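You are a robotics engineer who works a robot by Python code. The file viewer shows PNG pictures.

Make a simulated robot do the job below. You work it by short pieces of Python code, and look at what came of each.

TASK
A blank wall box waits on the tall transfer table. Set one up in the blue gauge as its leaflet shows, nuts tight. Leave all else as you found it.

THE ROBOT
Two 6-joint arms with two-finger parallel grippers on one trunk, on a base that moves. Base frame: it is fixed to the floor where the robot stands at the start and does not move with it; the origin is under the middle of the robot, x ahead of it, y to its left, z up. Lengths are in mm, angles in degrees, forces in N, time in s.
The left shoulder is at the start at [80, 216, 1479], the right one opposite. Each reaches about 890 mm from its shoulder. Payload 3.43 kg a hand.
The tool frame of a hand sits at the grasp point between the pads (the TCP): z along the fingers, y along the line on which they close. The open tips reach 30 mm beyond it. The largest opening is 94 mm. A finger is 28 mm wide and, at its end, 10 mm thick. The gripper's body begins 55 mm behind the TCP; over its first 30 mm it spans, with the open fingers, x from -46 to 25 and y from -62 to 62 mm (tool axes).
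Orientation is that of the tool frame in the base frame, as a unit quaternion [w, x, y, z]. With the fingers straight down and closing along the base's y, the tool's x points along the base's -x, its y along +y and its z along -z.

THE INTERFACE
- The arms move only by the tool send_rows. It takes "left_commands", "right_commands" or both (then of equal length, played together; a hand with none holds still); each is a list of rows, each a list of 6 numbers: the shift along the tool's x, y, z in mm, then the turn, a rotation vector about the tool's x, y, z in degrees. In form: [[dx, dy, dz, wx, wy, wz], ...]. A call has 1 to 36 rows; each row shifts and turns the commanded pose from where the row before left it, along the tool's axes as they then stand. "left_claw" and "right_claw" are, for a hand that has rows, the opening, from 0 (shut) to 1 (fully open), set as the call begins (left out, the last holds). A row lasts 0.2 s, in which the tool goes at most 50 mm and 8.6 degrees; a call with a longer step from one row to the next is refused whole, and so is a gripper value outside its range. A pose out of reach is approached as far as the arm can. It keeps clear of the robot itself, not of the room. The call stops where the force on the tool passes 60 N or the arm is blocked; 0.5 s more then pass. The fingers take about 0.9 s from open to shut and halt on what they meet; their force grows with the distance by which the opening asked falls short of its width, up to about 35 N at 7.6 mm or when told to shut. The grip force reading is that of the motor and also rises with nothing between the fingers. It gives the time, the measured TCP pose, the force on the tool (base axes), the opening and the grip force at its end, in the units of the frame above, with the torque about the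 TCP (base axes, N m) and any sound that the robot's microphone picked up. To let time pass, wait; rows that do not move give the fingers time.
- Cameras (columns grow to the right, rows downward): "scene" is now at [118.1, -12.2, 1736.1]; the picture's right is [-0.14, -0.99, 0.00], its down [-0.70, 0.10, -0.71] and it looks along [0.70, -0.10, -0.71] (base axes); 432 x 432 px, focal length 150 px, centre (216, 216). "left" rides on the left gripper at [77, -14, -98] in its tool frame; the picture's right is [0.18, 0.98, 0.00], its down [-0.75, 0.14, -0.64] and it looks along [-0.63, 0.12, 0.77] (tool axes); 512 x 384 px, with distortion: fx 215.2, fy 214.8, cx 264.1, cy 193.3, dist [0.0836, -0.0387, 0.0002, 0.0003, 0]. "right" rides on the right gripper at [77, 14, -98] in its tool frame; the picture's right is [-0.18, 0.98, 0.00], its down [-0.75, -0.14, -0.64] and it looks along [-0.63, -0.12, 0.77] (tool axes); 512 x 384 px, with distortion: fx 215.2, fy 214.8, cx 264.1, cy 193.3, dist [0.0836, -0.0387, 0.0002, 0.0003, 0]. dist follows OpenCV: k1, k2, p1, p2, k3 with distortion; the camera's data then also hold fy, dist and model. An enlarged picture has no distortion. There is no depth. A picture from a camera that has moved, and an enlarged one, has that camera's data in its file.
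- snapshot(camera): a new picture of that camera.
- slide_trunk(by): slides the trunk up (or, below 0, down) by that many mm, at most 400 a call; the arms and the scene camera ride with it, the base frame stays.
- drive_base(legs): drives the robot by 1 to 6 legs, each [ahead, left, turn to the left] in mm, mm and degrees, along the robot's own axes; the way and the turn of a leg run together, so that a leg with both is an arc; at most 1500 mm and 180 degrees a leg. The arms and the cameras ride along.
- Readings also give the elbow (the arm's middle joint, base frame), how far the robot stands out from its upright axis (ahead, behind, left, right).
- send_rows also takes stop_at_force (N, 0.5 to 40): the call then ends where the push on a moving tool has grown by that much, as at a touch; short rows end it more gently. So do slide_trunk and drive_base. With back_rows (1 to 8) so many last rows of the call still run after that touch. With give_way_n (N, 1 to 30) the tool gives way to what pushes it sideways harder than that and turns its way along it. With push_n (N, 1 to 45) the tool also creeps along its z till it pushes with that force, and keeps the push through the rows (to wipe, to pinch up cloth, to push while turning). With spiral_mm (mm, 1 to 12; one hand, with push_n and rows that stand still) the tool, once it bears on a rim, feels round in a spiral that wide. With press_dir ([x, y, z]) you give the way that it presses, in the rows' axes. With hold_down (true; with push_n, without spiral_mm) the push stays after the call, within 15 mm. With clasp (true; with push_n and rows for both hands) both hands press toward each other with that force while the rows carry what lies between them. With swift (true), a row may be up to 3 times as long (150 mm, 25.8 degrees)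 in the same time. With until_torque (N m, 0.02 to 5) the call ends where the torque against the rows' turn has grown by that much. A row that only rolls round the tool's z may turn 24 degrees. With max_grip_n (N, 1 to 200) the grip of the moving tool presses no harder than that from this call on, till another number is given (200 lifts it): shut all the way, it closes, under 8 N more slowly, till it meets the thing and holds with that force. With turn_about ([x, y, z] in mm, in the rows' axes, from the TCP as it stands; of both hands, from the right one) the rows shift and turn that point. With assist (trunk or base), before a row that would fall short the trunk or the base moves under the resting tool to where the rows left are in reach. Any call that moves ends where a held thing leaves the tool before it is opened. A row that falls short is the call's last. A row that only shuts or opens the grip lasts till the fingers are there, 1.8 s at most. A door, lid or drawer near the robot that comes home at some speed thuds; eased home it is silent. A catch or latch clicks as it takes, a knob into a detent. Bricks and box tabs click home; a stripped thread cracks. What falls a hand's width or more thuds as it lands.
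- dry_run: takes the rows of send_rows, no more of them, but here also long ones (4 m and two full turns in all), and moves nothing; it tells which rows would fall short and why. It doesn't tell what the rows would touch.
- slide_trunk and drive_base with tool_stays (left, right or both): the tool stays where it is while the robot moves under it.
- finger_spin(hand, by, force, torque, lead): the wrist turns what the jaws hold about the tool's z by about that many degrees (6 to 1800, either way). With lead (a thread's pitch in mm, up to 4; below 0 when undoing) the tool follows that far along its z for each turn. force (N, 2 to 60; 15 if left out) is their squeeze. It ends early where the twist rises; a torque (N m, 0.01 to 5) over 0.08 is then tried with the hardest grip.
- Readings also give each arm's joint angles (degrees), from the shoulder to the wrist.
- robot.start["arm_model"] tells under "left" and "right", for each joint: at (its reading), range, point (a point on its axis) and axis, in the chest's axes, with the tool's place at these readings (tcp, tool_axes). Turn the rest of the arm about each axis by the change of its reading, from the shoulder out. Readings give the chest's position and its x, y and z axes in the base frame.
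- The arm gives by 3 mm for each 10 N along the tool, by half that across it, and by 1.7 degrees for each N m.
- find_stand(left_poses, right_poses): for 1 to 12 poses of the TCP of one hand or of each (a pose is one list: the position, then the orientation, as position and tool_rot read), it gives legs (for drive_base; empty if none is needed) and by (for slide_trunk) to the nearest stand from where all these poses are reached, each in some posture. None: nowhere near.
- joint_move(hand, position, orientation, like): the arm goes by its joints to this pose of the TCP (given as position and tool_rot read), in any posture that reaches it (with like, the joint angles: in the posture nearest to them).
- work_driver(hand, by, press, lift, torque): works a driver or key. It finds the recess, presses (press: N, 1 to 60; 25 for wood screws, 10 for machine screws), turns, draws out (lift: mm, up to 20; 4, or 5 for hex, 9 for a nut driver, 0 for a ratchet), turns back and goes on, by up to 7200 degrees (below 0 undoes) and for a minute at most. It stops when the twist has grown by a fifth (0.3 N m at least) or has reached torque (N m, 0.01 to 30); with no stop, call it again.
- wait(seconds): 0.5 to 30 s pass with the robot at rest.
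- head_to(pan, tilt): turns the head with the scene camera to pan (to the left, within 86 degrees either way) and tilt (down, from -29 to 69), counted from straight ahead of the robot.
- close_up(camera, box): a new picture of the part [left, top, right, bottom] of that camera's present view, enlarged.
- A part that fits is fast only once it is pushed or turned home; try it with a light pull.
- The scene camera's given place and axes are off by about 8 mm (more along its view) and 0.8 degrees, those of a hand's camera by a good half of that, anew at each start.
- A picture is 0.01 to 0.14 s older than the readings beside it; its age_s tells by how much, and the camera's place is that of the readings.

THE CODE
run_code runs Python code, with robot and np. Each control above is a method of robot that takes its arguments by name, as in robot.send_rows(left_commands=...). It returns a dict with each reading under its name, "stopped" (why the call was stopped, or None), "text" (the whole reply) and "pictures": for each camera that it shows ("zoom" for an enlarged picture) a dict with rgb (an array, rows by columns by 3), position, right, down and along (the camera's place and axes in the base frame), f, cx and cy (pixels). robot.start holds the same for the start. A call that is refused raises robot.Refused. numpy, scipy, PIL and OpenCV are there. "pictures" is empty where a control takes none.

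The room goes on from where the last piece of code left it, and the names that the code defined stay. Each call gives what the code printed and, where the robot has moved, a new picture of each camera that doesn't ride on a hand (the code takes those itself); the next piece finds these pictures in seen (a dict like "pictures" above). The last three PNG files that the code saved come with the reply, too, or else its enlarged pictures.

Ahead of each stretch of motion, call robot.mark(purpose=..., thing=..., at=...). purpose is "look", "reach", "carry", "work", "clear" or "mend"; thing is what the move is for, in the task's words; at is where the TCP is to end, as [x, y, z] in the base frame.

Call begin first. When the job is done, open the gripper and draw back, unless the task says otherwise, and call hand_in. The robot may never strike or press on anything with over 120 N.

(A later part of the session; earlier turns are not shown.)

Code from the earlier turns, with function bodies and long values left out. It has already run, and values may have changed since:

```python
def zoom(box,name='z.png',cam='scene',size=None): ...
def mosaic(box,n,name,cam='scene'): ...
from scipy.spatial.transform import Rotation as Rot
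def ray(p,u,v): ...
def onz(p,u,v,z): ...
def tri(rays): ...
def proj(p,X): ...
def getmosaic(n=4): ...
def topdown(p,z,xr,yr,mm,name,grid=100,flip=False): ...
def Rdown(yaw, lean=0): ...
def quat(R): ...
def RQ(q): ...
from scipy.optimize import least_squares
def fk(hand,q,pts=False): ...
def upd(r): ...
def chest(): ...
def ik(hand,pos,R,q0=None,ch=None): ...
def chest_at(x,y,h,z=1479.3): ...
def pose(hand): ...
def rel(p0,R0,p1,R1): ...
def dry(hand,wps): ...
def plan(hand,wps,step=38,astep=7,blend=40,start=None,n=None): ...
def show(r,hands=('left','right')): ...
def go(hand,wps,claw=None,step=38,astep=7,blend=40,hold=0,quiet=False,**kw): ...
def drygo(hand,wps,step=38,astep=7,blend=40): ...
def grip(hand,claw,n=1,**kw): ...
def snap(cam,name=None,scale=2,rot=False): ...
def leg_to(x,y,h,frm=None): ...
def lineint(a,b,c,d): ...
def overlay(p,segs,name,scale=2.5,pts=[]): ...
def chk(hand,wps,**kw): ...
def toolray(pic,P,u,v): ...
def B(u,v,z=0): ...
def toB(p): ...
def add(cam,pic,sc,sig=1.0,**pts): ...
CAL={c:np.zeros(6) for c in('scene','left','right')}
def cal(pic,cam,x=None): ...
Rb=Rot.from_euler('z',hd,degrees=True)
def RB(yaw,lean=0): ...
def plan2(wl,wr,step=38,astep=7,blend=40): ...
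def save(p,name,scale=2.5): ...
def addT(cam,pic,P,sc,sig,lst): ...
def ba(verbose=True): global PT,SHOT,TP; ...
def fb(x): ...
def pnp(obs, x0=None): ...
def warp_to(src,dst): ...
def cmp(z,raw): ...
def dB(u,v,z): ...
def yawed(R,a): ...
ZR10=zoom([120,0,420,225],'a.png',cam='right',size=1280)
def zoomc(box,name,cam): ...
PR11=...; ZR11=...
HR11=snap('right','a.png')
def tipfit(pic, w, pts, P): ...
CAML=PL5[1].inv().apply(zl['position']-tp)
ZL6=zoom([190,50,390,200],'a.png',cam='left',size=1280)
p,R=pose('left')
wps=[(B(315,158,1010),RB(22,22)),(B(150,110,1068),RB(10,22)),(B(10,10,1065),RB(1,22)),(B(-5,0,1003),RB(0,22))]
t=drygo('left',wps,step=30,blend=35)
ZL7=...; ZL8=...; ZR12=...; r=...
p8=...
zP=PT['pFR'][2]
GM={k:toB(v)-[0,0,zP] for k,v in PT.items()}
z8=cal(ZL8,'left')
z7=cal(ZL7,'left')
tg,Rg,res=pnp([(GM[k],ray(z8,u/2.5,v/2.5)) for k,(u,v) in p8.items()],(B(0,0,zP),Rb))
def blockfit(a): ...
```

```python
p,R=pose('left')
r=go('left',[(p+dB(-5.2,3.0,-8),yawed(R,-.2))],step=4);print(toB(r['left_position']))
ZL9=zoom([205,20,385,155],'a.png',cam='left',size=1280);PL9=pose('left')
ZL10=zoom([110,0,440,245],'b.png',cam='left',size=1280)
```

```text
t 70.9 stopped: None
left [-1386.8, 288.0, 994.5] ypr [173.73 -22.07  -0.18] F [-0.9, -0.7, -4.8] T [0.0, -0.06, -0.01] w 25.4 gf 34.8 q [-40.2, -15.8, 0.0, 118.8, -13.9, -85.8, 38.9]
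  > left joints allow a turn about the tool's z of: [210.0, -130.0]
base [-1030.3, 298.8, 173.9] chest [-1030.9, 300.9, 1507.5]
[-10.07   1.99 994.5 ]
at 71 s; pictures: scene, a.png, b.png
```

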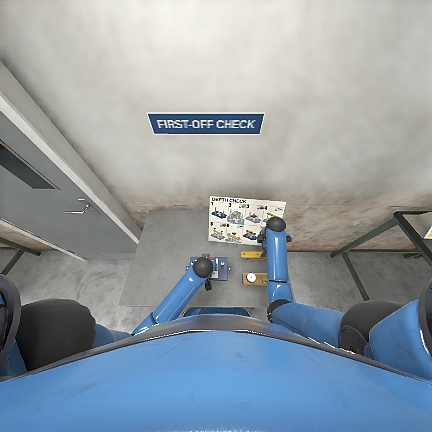

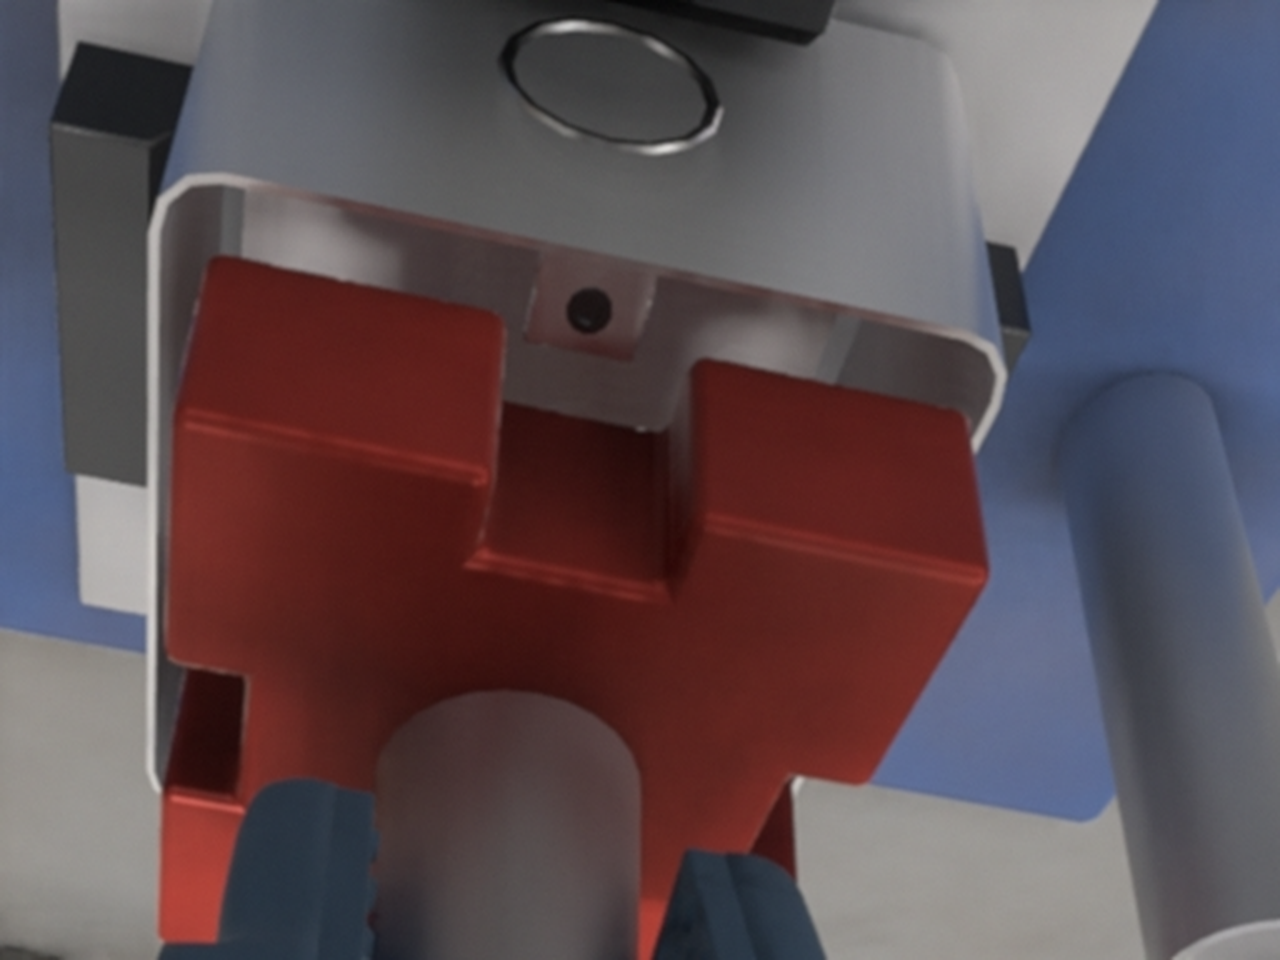

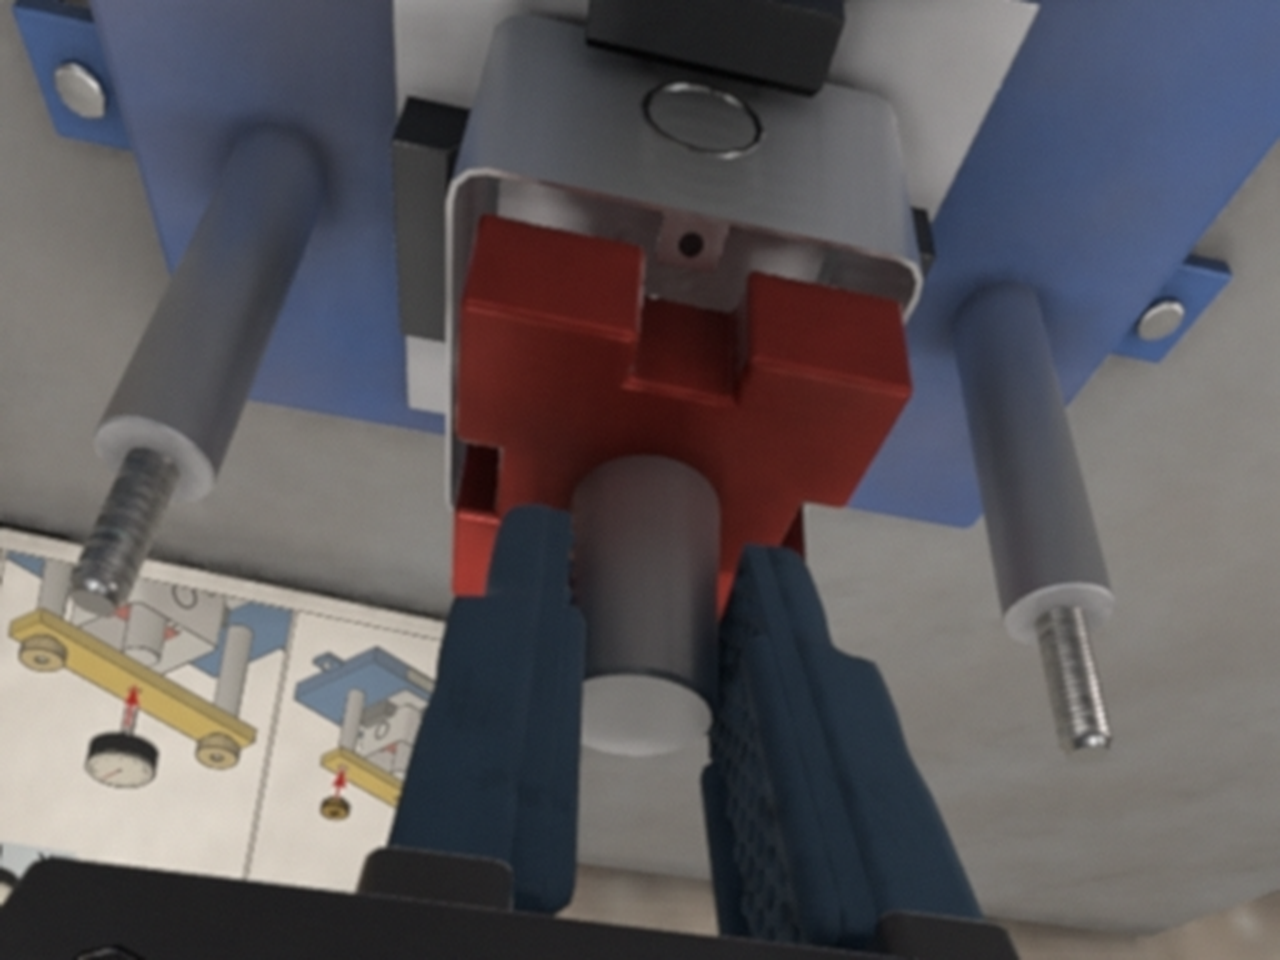

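```python
p8=dict(sR=(78,91),sL=(1162,322),shR=(153,459),shL=(1059,613),studR=(97,597),studL=(1087,740),pBR=(408,408),lugF=(691,244),pFL=(1037,5))
add('left',ZL10,2.5,1.2,**p8)
z8=cal(ZL10,'left');z9=cal(ZL9,'left')
tg,Rg,res=pnp([(GM[k],ray(z8,u/2.5,v/2.5)) for k,(u,v) in p8.items()],(B(0,0,zP),Rb));print('gauge',toB(tg),np.degrees((Rb.inv()*Rg).as_rotvec()),res)
def ong(pic,u,v,h):
    o,d=ray(pic,u/2.5,v/2.5);o=Rg.inv().apply(o-tg);d=Rg.inv().apply(d);return o+d*(h-o[2])/d[2]
print('lug',[ong(z9,u,v,50.2) for u,v in[(589,311),(526,341),(633,360)]])
print('rim',[ong(z9,u,v,50.2) for u,v in[(148,260),(147,740),(260,181),(930,325),(990,425)]])
for h in (52.5,53.5):print('blk',[ong(z9,u,v,h) for u,v in[(211,254),(503,314),(695,357),(966,411),(505,404),(662,431)]])
```

```text
gauge [ -1.91   0.29 872.99] [-0.09  0.39  0.11] [0.6 2.3 2.6 1.7 1.5 6.4 1.6 0.4 0.5]
lug [array([-32.64,   0.85,  50.2 ]), array([-28.95,  -3.84,  50.2 ]), array([-29.22,   5.72,  50.2 ])]
rim [array([-29.18, -36.74,  50.2 ]), array([ 26.77, -36.44,  50.2 ]), array([-37.46, -27.78,  50.2 ]), array([-37.44,  29.36,  50.2 ]), array([-30.04,  38.51,  50.2 ])]
blk [array([-32.19, -31.2 ,  52.5 ]), array([-32.26,  -6.48,  52.5 ]), array([-32.02,  10.43,  52.5 ]), array([-32.23,  34.93,  52.5 ]), array([-24.35,  -4.63,  52.5 ]), array([-24.8 ,   9.71,  52.5 ])]
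blk [array([-32.79, -31.09,  53.5 ]), array([-32.87,  -6.56,  53.5 ]), array([-32.63,  10.22,  53.5 ]), array([-32.84,  34.54,  53.5 ]), array([-25.02,  -4.72,  53.5 ]), array([-25.46,   9.5 ,  53.5 ])]
at 71 s; pictures: none, as the robot has not moved
```

```python
p,R=pose('left')
r=go('left',[(p+dB(-0.2,-0.7,-4),R),(p+dB(-0.2,-0.7,-56),R)],step=4.5,blend=2,stop_at_force=7,hold=2);print(toB(r['left_position']))
ZL11=zoom([205,20,385,155],'a.png',cam='left',size=1280);PL11=pose('left')
HL11=snap('left','b.png')
```

```text
t 74.5 stopped: stopped in row 15 (left hand): the force on the tool changed by as much as was asked; the commanded pose now lies on the row's line, as far along as the tool got
left [-1385.9, 287.5, 944.2] ypr [173.56 -22.16   0.09] F [-0.5, -0.2, -2.6] T [-0.06, -0.02, -0.02] w 25.4 gf 35.5 q [-40.4, -16.0, 0.0, 109.9, -14.4, -77.0, 41.3]
  > left joints allow a turn about the tool's z of: [210.0, -130.0]
  > stopped in row 15 (left hand): the force on the tool changed by as much as was asked; the commanded pose now lies on the row's line, as far along as the tool got
base [-1030.3, 298.7, 173.9] chest [-1031.0, 301.0, 1507.4]
[-11.02   2.39 944.2 ]
at 74 s; pictures: scene, a.png, b.png
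```

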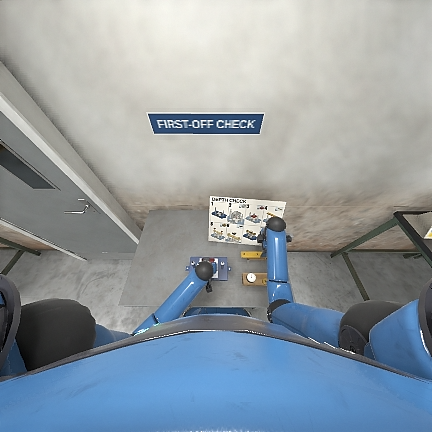

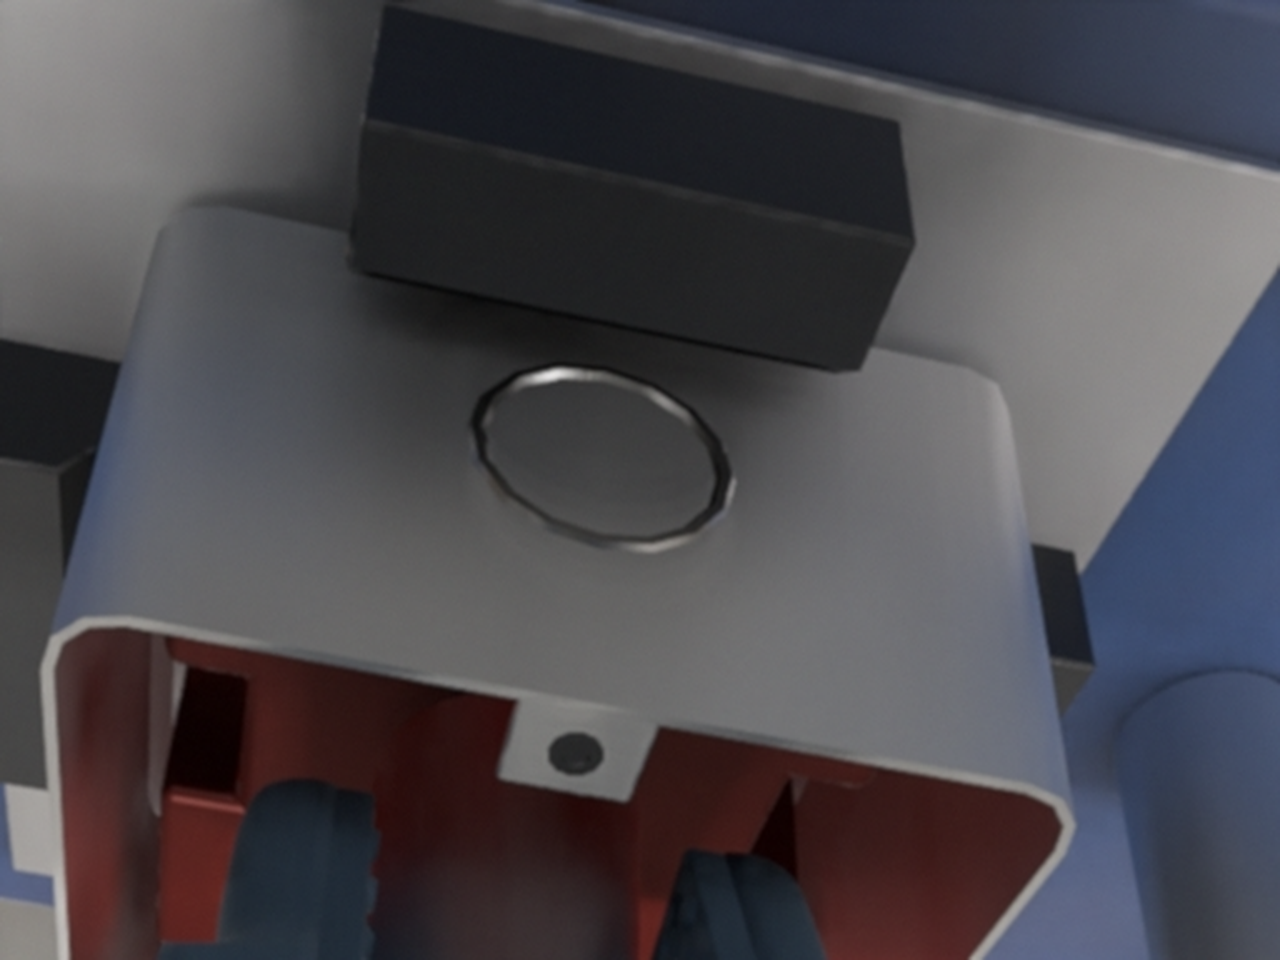

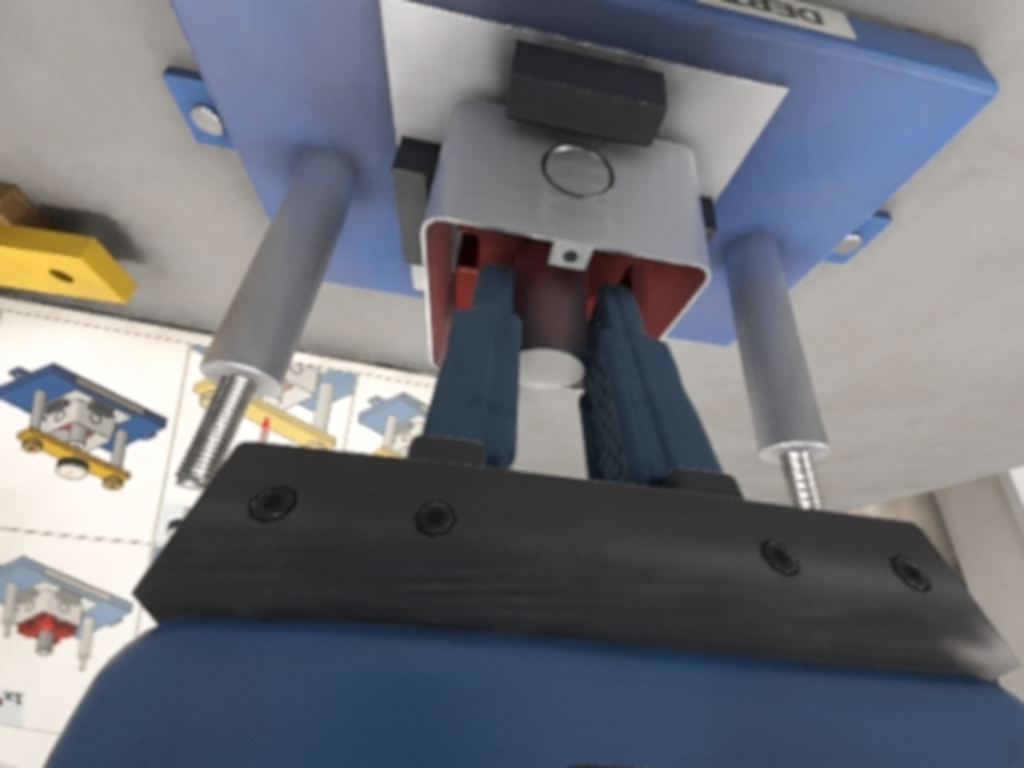

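```python
p8=dict(sR=(206,120),sL=(849,245),shR=(240,378),shL=(794,452),lugF=(570,257),pFL=(790,87))
add('left',HL11,2,2.5,hL=(62,276),**p8)
ba(False);print(CAL)
h11=cal(HL11,'left');z9=cal(ZL11,'left')
tg,Rg,res=pnp([(GM[k],ray(h11,u/2,v/2)) for k,(u,v) in p8.items()],(B(0,0,zP),Rb));print('gauge',toB(tg),res,'cam above pad',Rg.inv().apply(h11['position']-tg),'before',z8['position'][2]-872.99)
zr=cal(ZR11,'right');tp2,_=tipfit(zr,87.2,[(358,617),(904,522),(411,745),None],PR11)
hs=[toB(onz(zr,u/2.5,v/2.5,PT['hM'][2])) for u,v in[(560,66),(641,496),(691,761)]];print(hs,toB(tp2),toB(PT['hM']),toB(pose('right')[0]))
p,R=pose('left')
wl=[(p+[0,0,60],R),(B(-22,35,1045),RB(-5,27)),(B(-25,140,1050),RB(-28,45)),(B(-22,245,1025),RB(-48,60))]
chk('left',wl)
pr,Rr=pose('right');hM=toB(PT['hM'])
wr=[(B(hM[0],hM[1],hM[2]+15),RB(90))]
a,b=plan2(wl,wr,step=32,blend=25)
t=robot.dry_run(left_commands=a,right_commands=b)['text'];print(len(a),t)
```

```text
{'scene': array([-0.42, -0.33,  4.19,  0.07, -0.37, -0.25]), 'left': array([-6.3 ,  3.06,  4.48,  0.16, -0.3 ,  0.03]), 'right': array([-0.76,  2.52, -6.47,  0.24,  0.17, -0.11])}
gauge [ -1.84   1.7  872.56] [0.8 0.7 1.8 2.6 5.5 2.1] cam above pad [-112.2   -16.49  130.9 ] before 183.55268546719094
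[array([  81.03, -368.37,  878.14]), array([  80.97, -290.04,  878.14]), array([  80.89, -211.44,  878.14])] [  81.9  -290.37  973.48] [  80.29 -290.13  878.14] [  80.42 -292.18 1003.1 ]
qmin [ -40.21  -36.23    0.    108.87  -14.32 -103.42  -94.62] qmax [ 55.82 -16.1    0.   135.02  59.81 -61.92  40.37] err 0.0
13 left hand would fall short: row 9, 10, 11, 12, 13 (row 9: the arm would meet the robot's body; short by 17.0 mm and 4.0 degrees; the last pose is in reach with the trunk moved by -500.0 mm; with assist the robot looks for a place from which the rows are in reach)
at 74 s; pictures: scene
```

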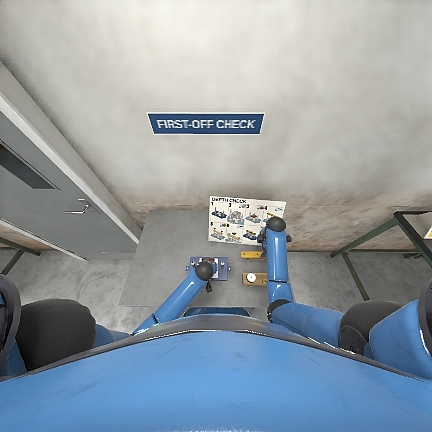

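```python
p,R=pose('left')
for (u,v,z,yw,ln) in [(20,255,1020,-55,58),(45,255,1020,-60,58),(100,245,1020,-70,58)]:
    wl=[(p+[0,0,60],R),(B(0,35,1045),RB(-5,25)),(B(u*.6+15,150,1048),RB(yw*.5,38)),(B(u,v,z),RB(yw,ln))]
    chk('left',wl)
    a,b=plan2(wl,wr,step=32,blend=25)
    print((u,v,z,yw,ln),toB(wl[-1][0]+wl[-1][1].apply(CAML)),len(a),robot.dry_run(left_commands=a,right_commands=b)['text'])
    Rw=wl[-1][1]*R.inv();pic=dict(h11);pic['position']=wl[-1][0]+wl[-1][1].apply(CAML)
    for k in('right','down','along'):pic[k]=Rw.apply(h11[k])
    print(proj(pic,[PT['studL'],PT['studR'],PT['studL']+[0,0,30],PT['studR']+[0,0,30]]).round()*2)
```

```text
qmin [ -40.21  -25.07    0.    101.66  -14.32 -103.64  -93.86] qmax [ 48.52  -7.67   0.   131.61  58.03 -73.72  40.38] err 0.0
(20, 255, 1020, -55, 58) [ -65.32  342.53 1011.32] 14 left hand would fall short: row 10, 11, 12, 13, 14 (row 10: the arm would meet the robot's body; short by 16.0 mm and 5.0 degrees; another posture of the arm reaches the last pose; with assist the robot looks for a place from which the rows are in reach)
[[312. 238.]
 [256. 248.]
 [306. 294.]
 [254. 286.]]
qmin [ -40.21  -23.      0.     96.57  -14.31 -104.55  -94.54] qmax [ 44.64  -2.65   0.   130.7   57.94 -75.24  40.34] err 0.0
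(45, 255, 1020, -60, 58) [ -32.37  349.63 1011.32] 15 every row is in reach
[[290. 234.]
 [262. 250.]
 [286. 292.]
 [260. 288.]]
qmin [ -40.21  -20.06    0.     84.51  -14.31 -105.35  -97.16] qmax [ 36.67   7.71   0.   129.63  57.37 -77.65  40.33] err 0.0
(100, 245, 1020, -70, 58) [  40.24  351.63 1011.32] 16 every row is in reach
[[230. 220.]
 [266. 250.]
 [228. 282.]
 [262. 288.]]
at 74 s; pictures: scene
```

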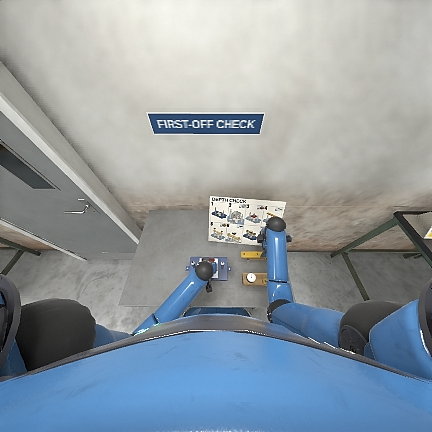

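```python
robot.mark(purpose='clear',thing='red block of the gauge',at=list(B(135,240,1035)))
r=grip('left',38/94)
p,R=pose('left')
u,v,z,yw,ln=135,240,1035,-75,55
wl=[(p+[0,0,60],R),(B(5,35,1045),RB(-5,25)),(B(u*.6+5,150,1048),RB(yw*.5,38)),(B(u,v,z),RB(yw,ln))]
wr=[(B(hM[0]+.3,hM[1],hM[2]+16),RB(90))]
a,b=plan2(wl,wr,step=30,blend=25)
t=robot.dry_run(left_commands=a,right_commands=b)['text'];print(len(a),t)
if 'every' in t:
    robot.mark(purpose='reach',thing='yellow bridge of the gauge',at=list(wr[0][0]))
    r=upd(robot.send_rows(left_commands=a,right_commands=b,right_claw=0.6));show(r)
    print(toB(r['left_position']),toB(r['right_position']))
    HL12=snap('left','a.png');PL12=pose('left')
    ZR13=zoom([130,0,400,235],'b.png',cam='right',size=1280);PR13=pose('right')
    G11=zoom([184,244,232,292],'c.png',size=1080)
```

```text
t 75.8 stopped: None
left [-1385.2, 286.9, 941.7] ypr [173.56 -22.16   0.09] F [-0.1, 0.2, -0.2] T [0.0, -0.02, -0.04] w 38.4 gf 0.1 q [-40.3, -16.2, 0.0, 109.9, -14.4, -76.9, 41.2]
  > left_mean force: [0.17, 0.1, -0.17]
  > right_mean force: [0.1, 0.12, -0.01]
  > left joints allow a turn about the tool's z of: [210.0, -130.0]
base [-1030.3, 298.7, 173.9] chest [-1030.6, 301.0, 1507.5]
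17 every row is in reach
t 79.7 stopped: None
left [-1555.3, 68.3, 1037.4] ypr [ 98.79 -55.09  -0.01] F [0.0, -0.2, 0.9] T [0.01, -0.01, -0.01] w 38.4 gf 0.0 q [31.9, 13.6, 0.0, 81.4, 55.0, -106.8, -95.8]
right [-1446.4, 588.2, 893.5] ypr [-96.32  -0.32   0.02] F [0.3, 0.7, 0.3] T [0.02, 0.02, -0.02] w 56.2 gf 0.0 q [4.3, 1.7, 0.0, 86.4, 0.2, -87.9, -94.0]
  > left joints allow a turn about the tool's z of: [70.0, -260.0]
  > right joints allow a turn about the tool's z of: [260.0, -70.0]
base [-1030.3, 298.7, 173.9] chest [-1030.7, 300.9, 1507.5]
[ 133.8   238.55 1037.4 ] [  81.5  -290.05  893.5 ]
at 80 s; pictures: scene, a.png, b.png, c.png
```

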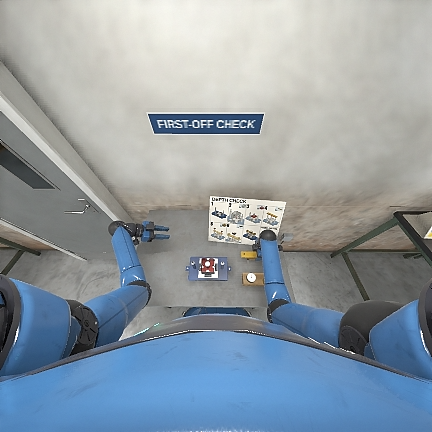

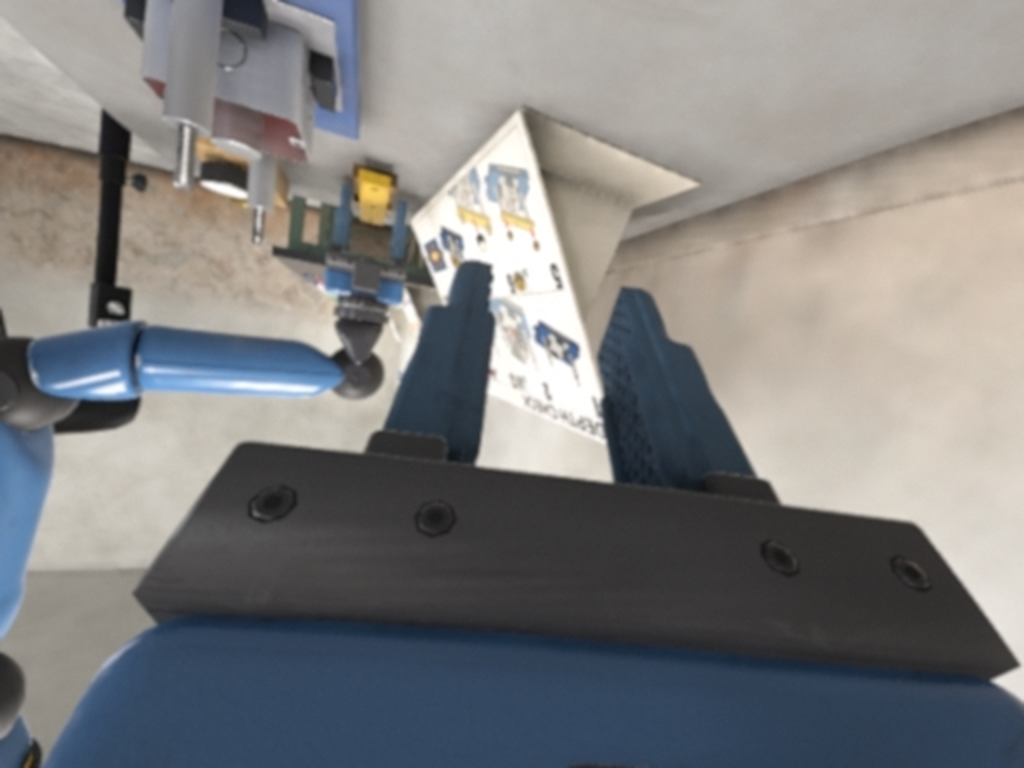

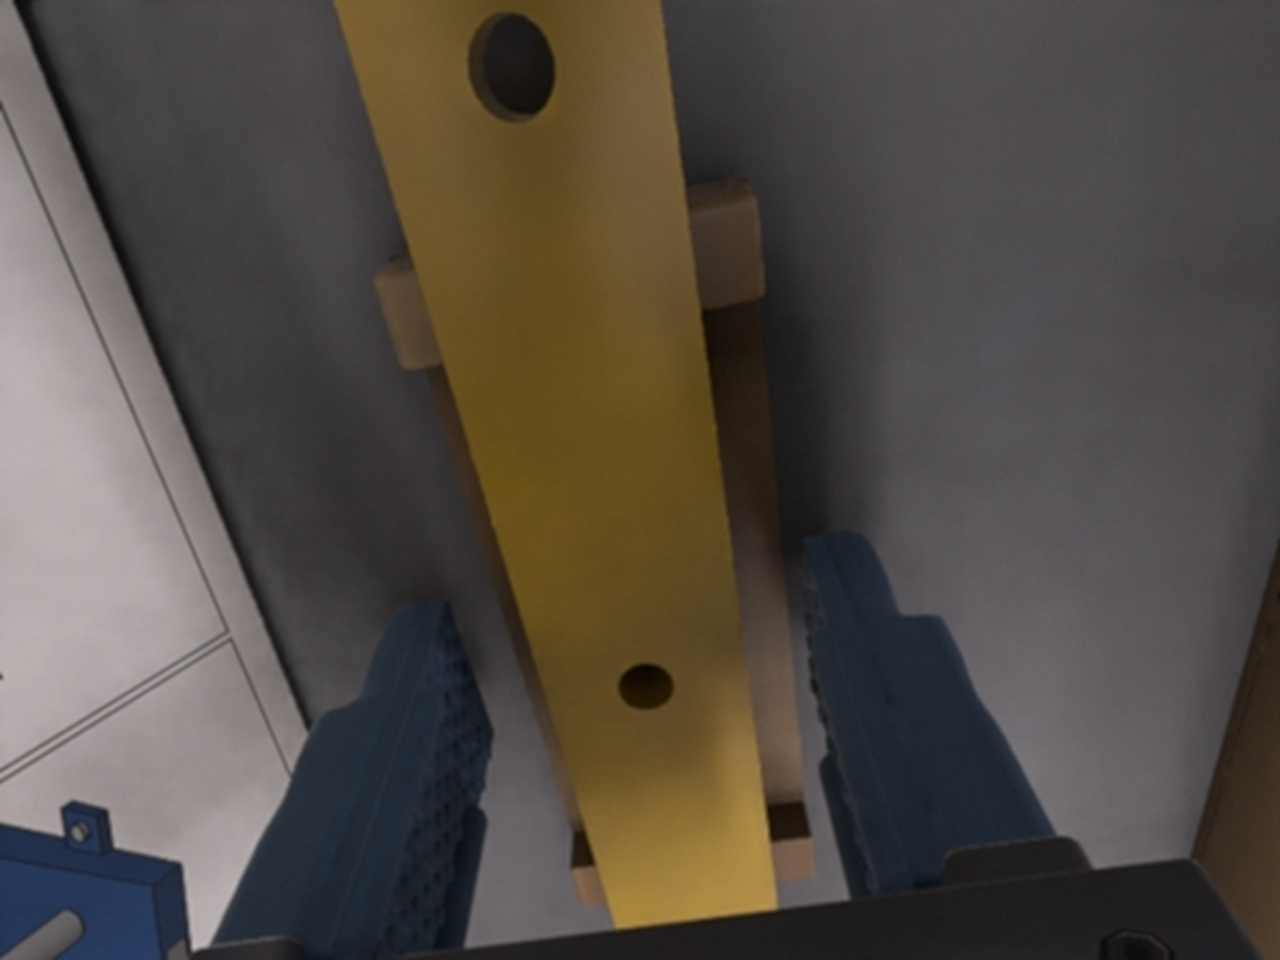

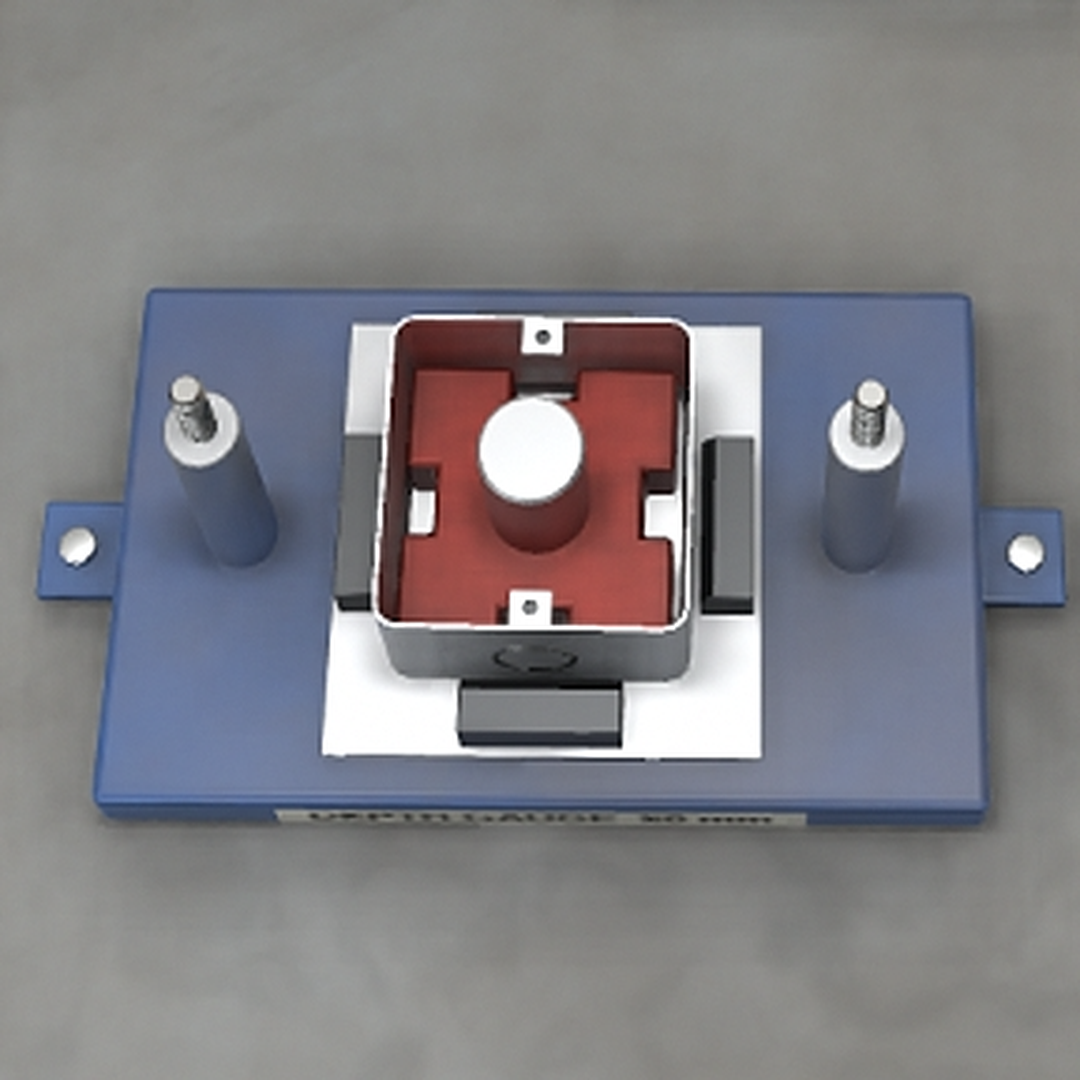

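```python
add('right',ZR13,2.5,1,hR=(512,68),hM=(646,686))
r=grip('right',0)
ZR14=zoom([130,0,400,235],None,cam='right');PR14=pose('right')
if 28<r['right_gripper_width']<38:
    p,R=pose('right')
    robot.mark(purpose='carry',thing='yellow bridge of the gauge',at=list(B(0,0,982)))
    wps=[(p+[0,0,70],R),(B(62,-235,1030),RB(90)),(B(5,-25,1035),RB(90)),(B(0,0,1015),RB(90))]
    chk('right',wps,step=28,blend=30)
    t=drygo('right',wps,step=28,blend=30)
    if 'every' in t:
        r=go('right',wps,step=28,blend=30);print(toB(r['right_position']))
        ZR15=zoom([130,0,400,235],'a.png',cam='right',size=1280);PR15=pose('right')
        ZR16=zoom([195,0,281,64],'b.png',cam='right',size=1280)
        ZL13=zoom([65,70,155,140],'c.png',cam='left',size=1280)
```

```text
t 80.6 stopped: None
right [-1446.6, 588.5, 892.8] ypr [-96.49   0.16  -0.01] F [0.8, -0.1, 1.2] T [0.02, 0.01, -0.05] w 31.9 gf 35.0 q [4.1, 1.6, 0.0, 86.3, -0.2, -87.8, -93.7]
  > left_mean force: [0.11, 0.28, 0.13]
  > right_mean force: [0.47, 0.1, 0.09]
  > right joints allow a turn about the tool's z of: [260.0, -70.0]
base [-1030.3, 298.8, 173.9] chest [-1031.2, 300.2, 1507.4]
qmin [ -43.     -0.57    0.     88.18   -0.16 -113.44  -93.76] qmax [  4.14   5.92   0.   113.83   0.01 -89.8  -46.91] err 0.0
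17 every row is in reach
t 84.5 stopped: None
right [-1393.5, 290.1, 1015.5] ypr [-96.    -0.33  -0.14] F [0.4, 0.8, -5.4] T [0.0, 0.01, 0.02] w 31.9 gf 35.1 q [-43.5, 5.3, 0.0, 104.2, 0.0, -109.2, -46.6]
  > right joints allow a turn about the tool's z of: [210.0, -120.0]
base [-1030.3, 298.7, 173.9] chest [-1032.2, 300.3, 1507.4]
[  -3.18    0.62 1015.5 ]
at 84 s; pictures: scene, a.png, b.png, c.png
```

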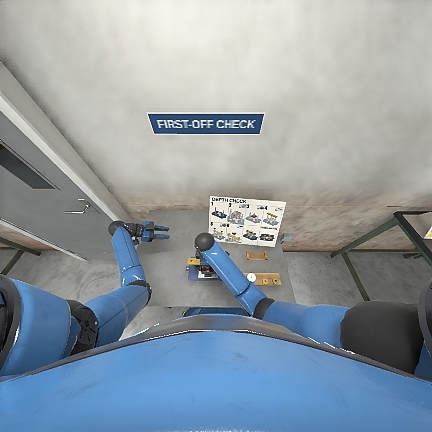

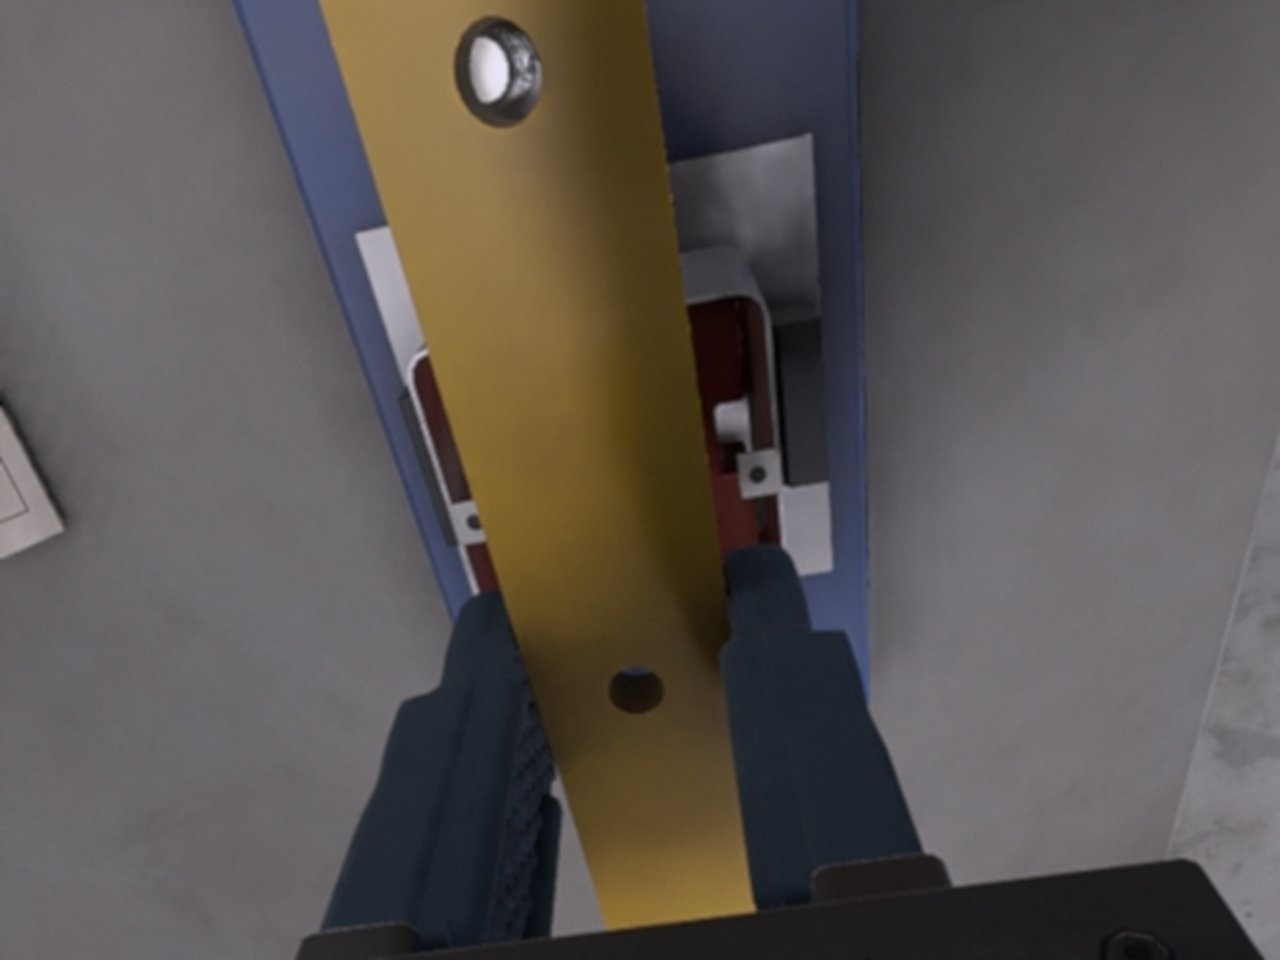

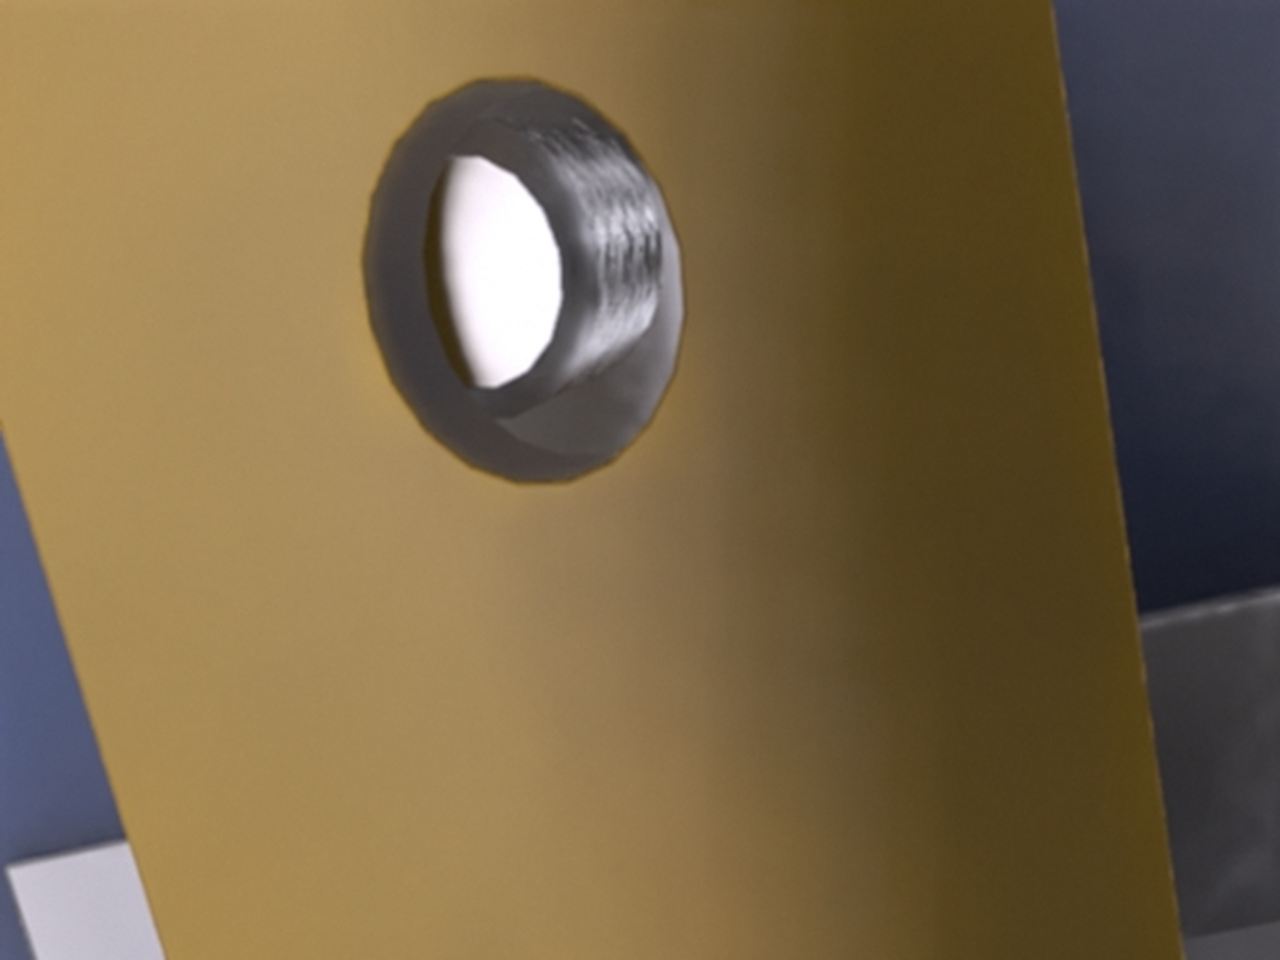

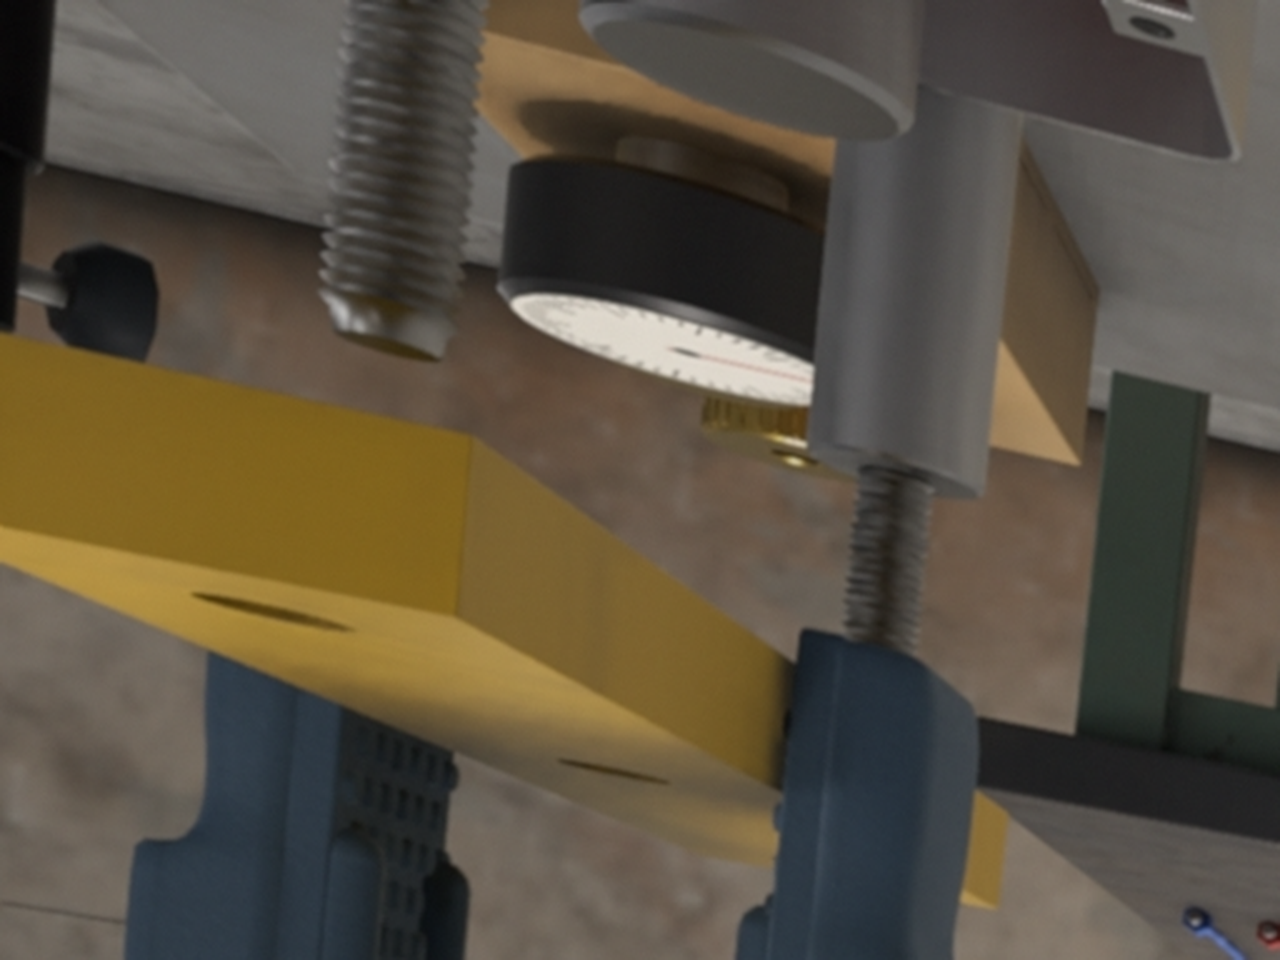

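```python
def onv(pic,u,v,vv):
    o,d=ray(pic,u/2.5,v/2.5);o=toB(o);d=Rb.inv().apply(d);return o+d*(vv-o[1])/d[1]
def onu(pic,u,v,uu):
    o,d=ray(pic,u/2.5,v/2.5);o=toB(o);d=Rb.inv().apply(d);return o+d*(uu-o[0])/d[0]
add('right',ZR15,2.5,1,pFR=(812,134),pFL=(833,570),pBR=(356,233),lugF=(758,474))
add('right',ZR16,2.5,1.5,studR=(468,272))
add('left',ZL13,2.5,1,studL=(390,347),shR=(897,470),lugB=(1152,27),dial=(686,352))
ba(False);print(CAL)
for k in('studR','studL','dial','nut1','nut2'):print(k,toB(PT[k]))
zl=cal(ZL13,'left');zr=cal(ZR16,'right')
sL=onv(zl,390,347,78);hL=onv(zl,272,612,78);print('left',sL,hL,hL-sL,'mid',onv(zl,614,771,0),'shR',onv(zl,897,470,-78))
print('holedia',onv(zl,192,596,78)-onv(zl,354,629,78),'stud',onv(zl,320,270,78)-onv(zl,466,290,78),'thick',onv(zl,472,437,96)-onv(zl,456,615,96),'pitch',(onv(zl,330,170,78)-onv(zl,320,272,78))/5)
sR=toB(onz(zr,468.5/2.5,271.5/2.5,PT['studR'][2]));hR=toB(onz(zr,524/2.5,281/2.5,PT['studR'][2]+(hL-sL)[2]));print('right',sR,hR,hR-sR)
print('mid',toB(onz(cal(ZR15,'right'),636/2.5,690/2.5,hR[2])),toB(onz(cal(ZR15,'right'),498/2.5,72/2.5,hR[2])))
```

```text
{'scene': array([-0.14, -1.43,  3.47,  0.03, -0.36, -0.19]), 'left': array([-6.53,  3.45,  3.94,  0.09, -0.3 ,  0.06]), 'right': array([-0.43,  3.13, -7.12,  0.33,  0.07, -0.11])}
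studR [ -0.27 -77.85 982.55]
studL [ -0.43  77.78 982.31]
dial [ -60.55 -230.1   915.41]
nut1 [ -76.1  -303.57  903.63]
nut2 [ -73.56 -358.39  903.66]
left [ -0.47  78.   982.76] [  -5.96   78.   1002.81] [-5.49  0.   20.05] mid [  -5.05    0.   1002.05] shR [ -0.26 -78.   953.74]
holedia [-9.51  0.   -0.07] stud [-8.59  0.    0.96] thick [ -0.01   0.   -11.88] pitch [ 0.01  0.   -1.42]
right [  0.4  -78.27 982.55] [  -3.89  -77.89 1002.59] [-4.29  0.38 20.05]
mid [  -4.38   -0.3  1002.59] [  -3.91  -77.9  1002.59]
at 84 s; pictures: none, as the robot has not moved
```

```python
p,R=pose('right')
r=go('right',[(p+dB(4.9,-0.2,-6),yawed(R,-.42))],step=4);print(toB(r['right_position']))
ZR17=zoom([195,0,281,64],'b.png',cam='right',size=1280)
ZL14=zoom([65,70,155,140],'c.png',cam='left',size=1280)
```

```text
t 85.3 stopped: None
right [-1398.1, 291.4, 1010.9] ypr [-96.49  -0.09  -0.08] F [0.3, -0.1, -5.2] T [-0.01, 0.0, 0.0] w 31.9 gf 34.9 q [-42.9, 5.7, 0.0, 102.6, 0.1, -108.1, -46.6]
  > right joints allow a turn about the tool's z of: [210.0, -120.0]
base [-1030.3, 298.8, 173.9] chest [-1032.2, 300.4, 1507.4]
[   1.53   -0.17 1010.9 ]
at 85 s; pictures: scene, b.png, c.png
```

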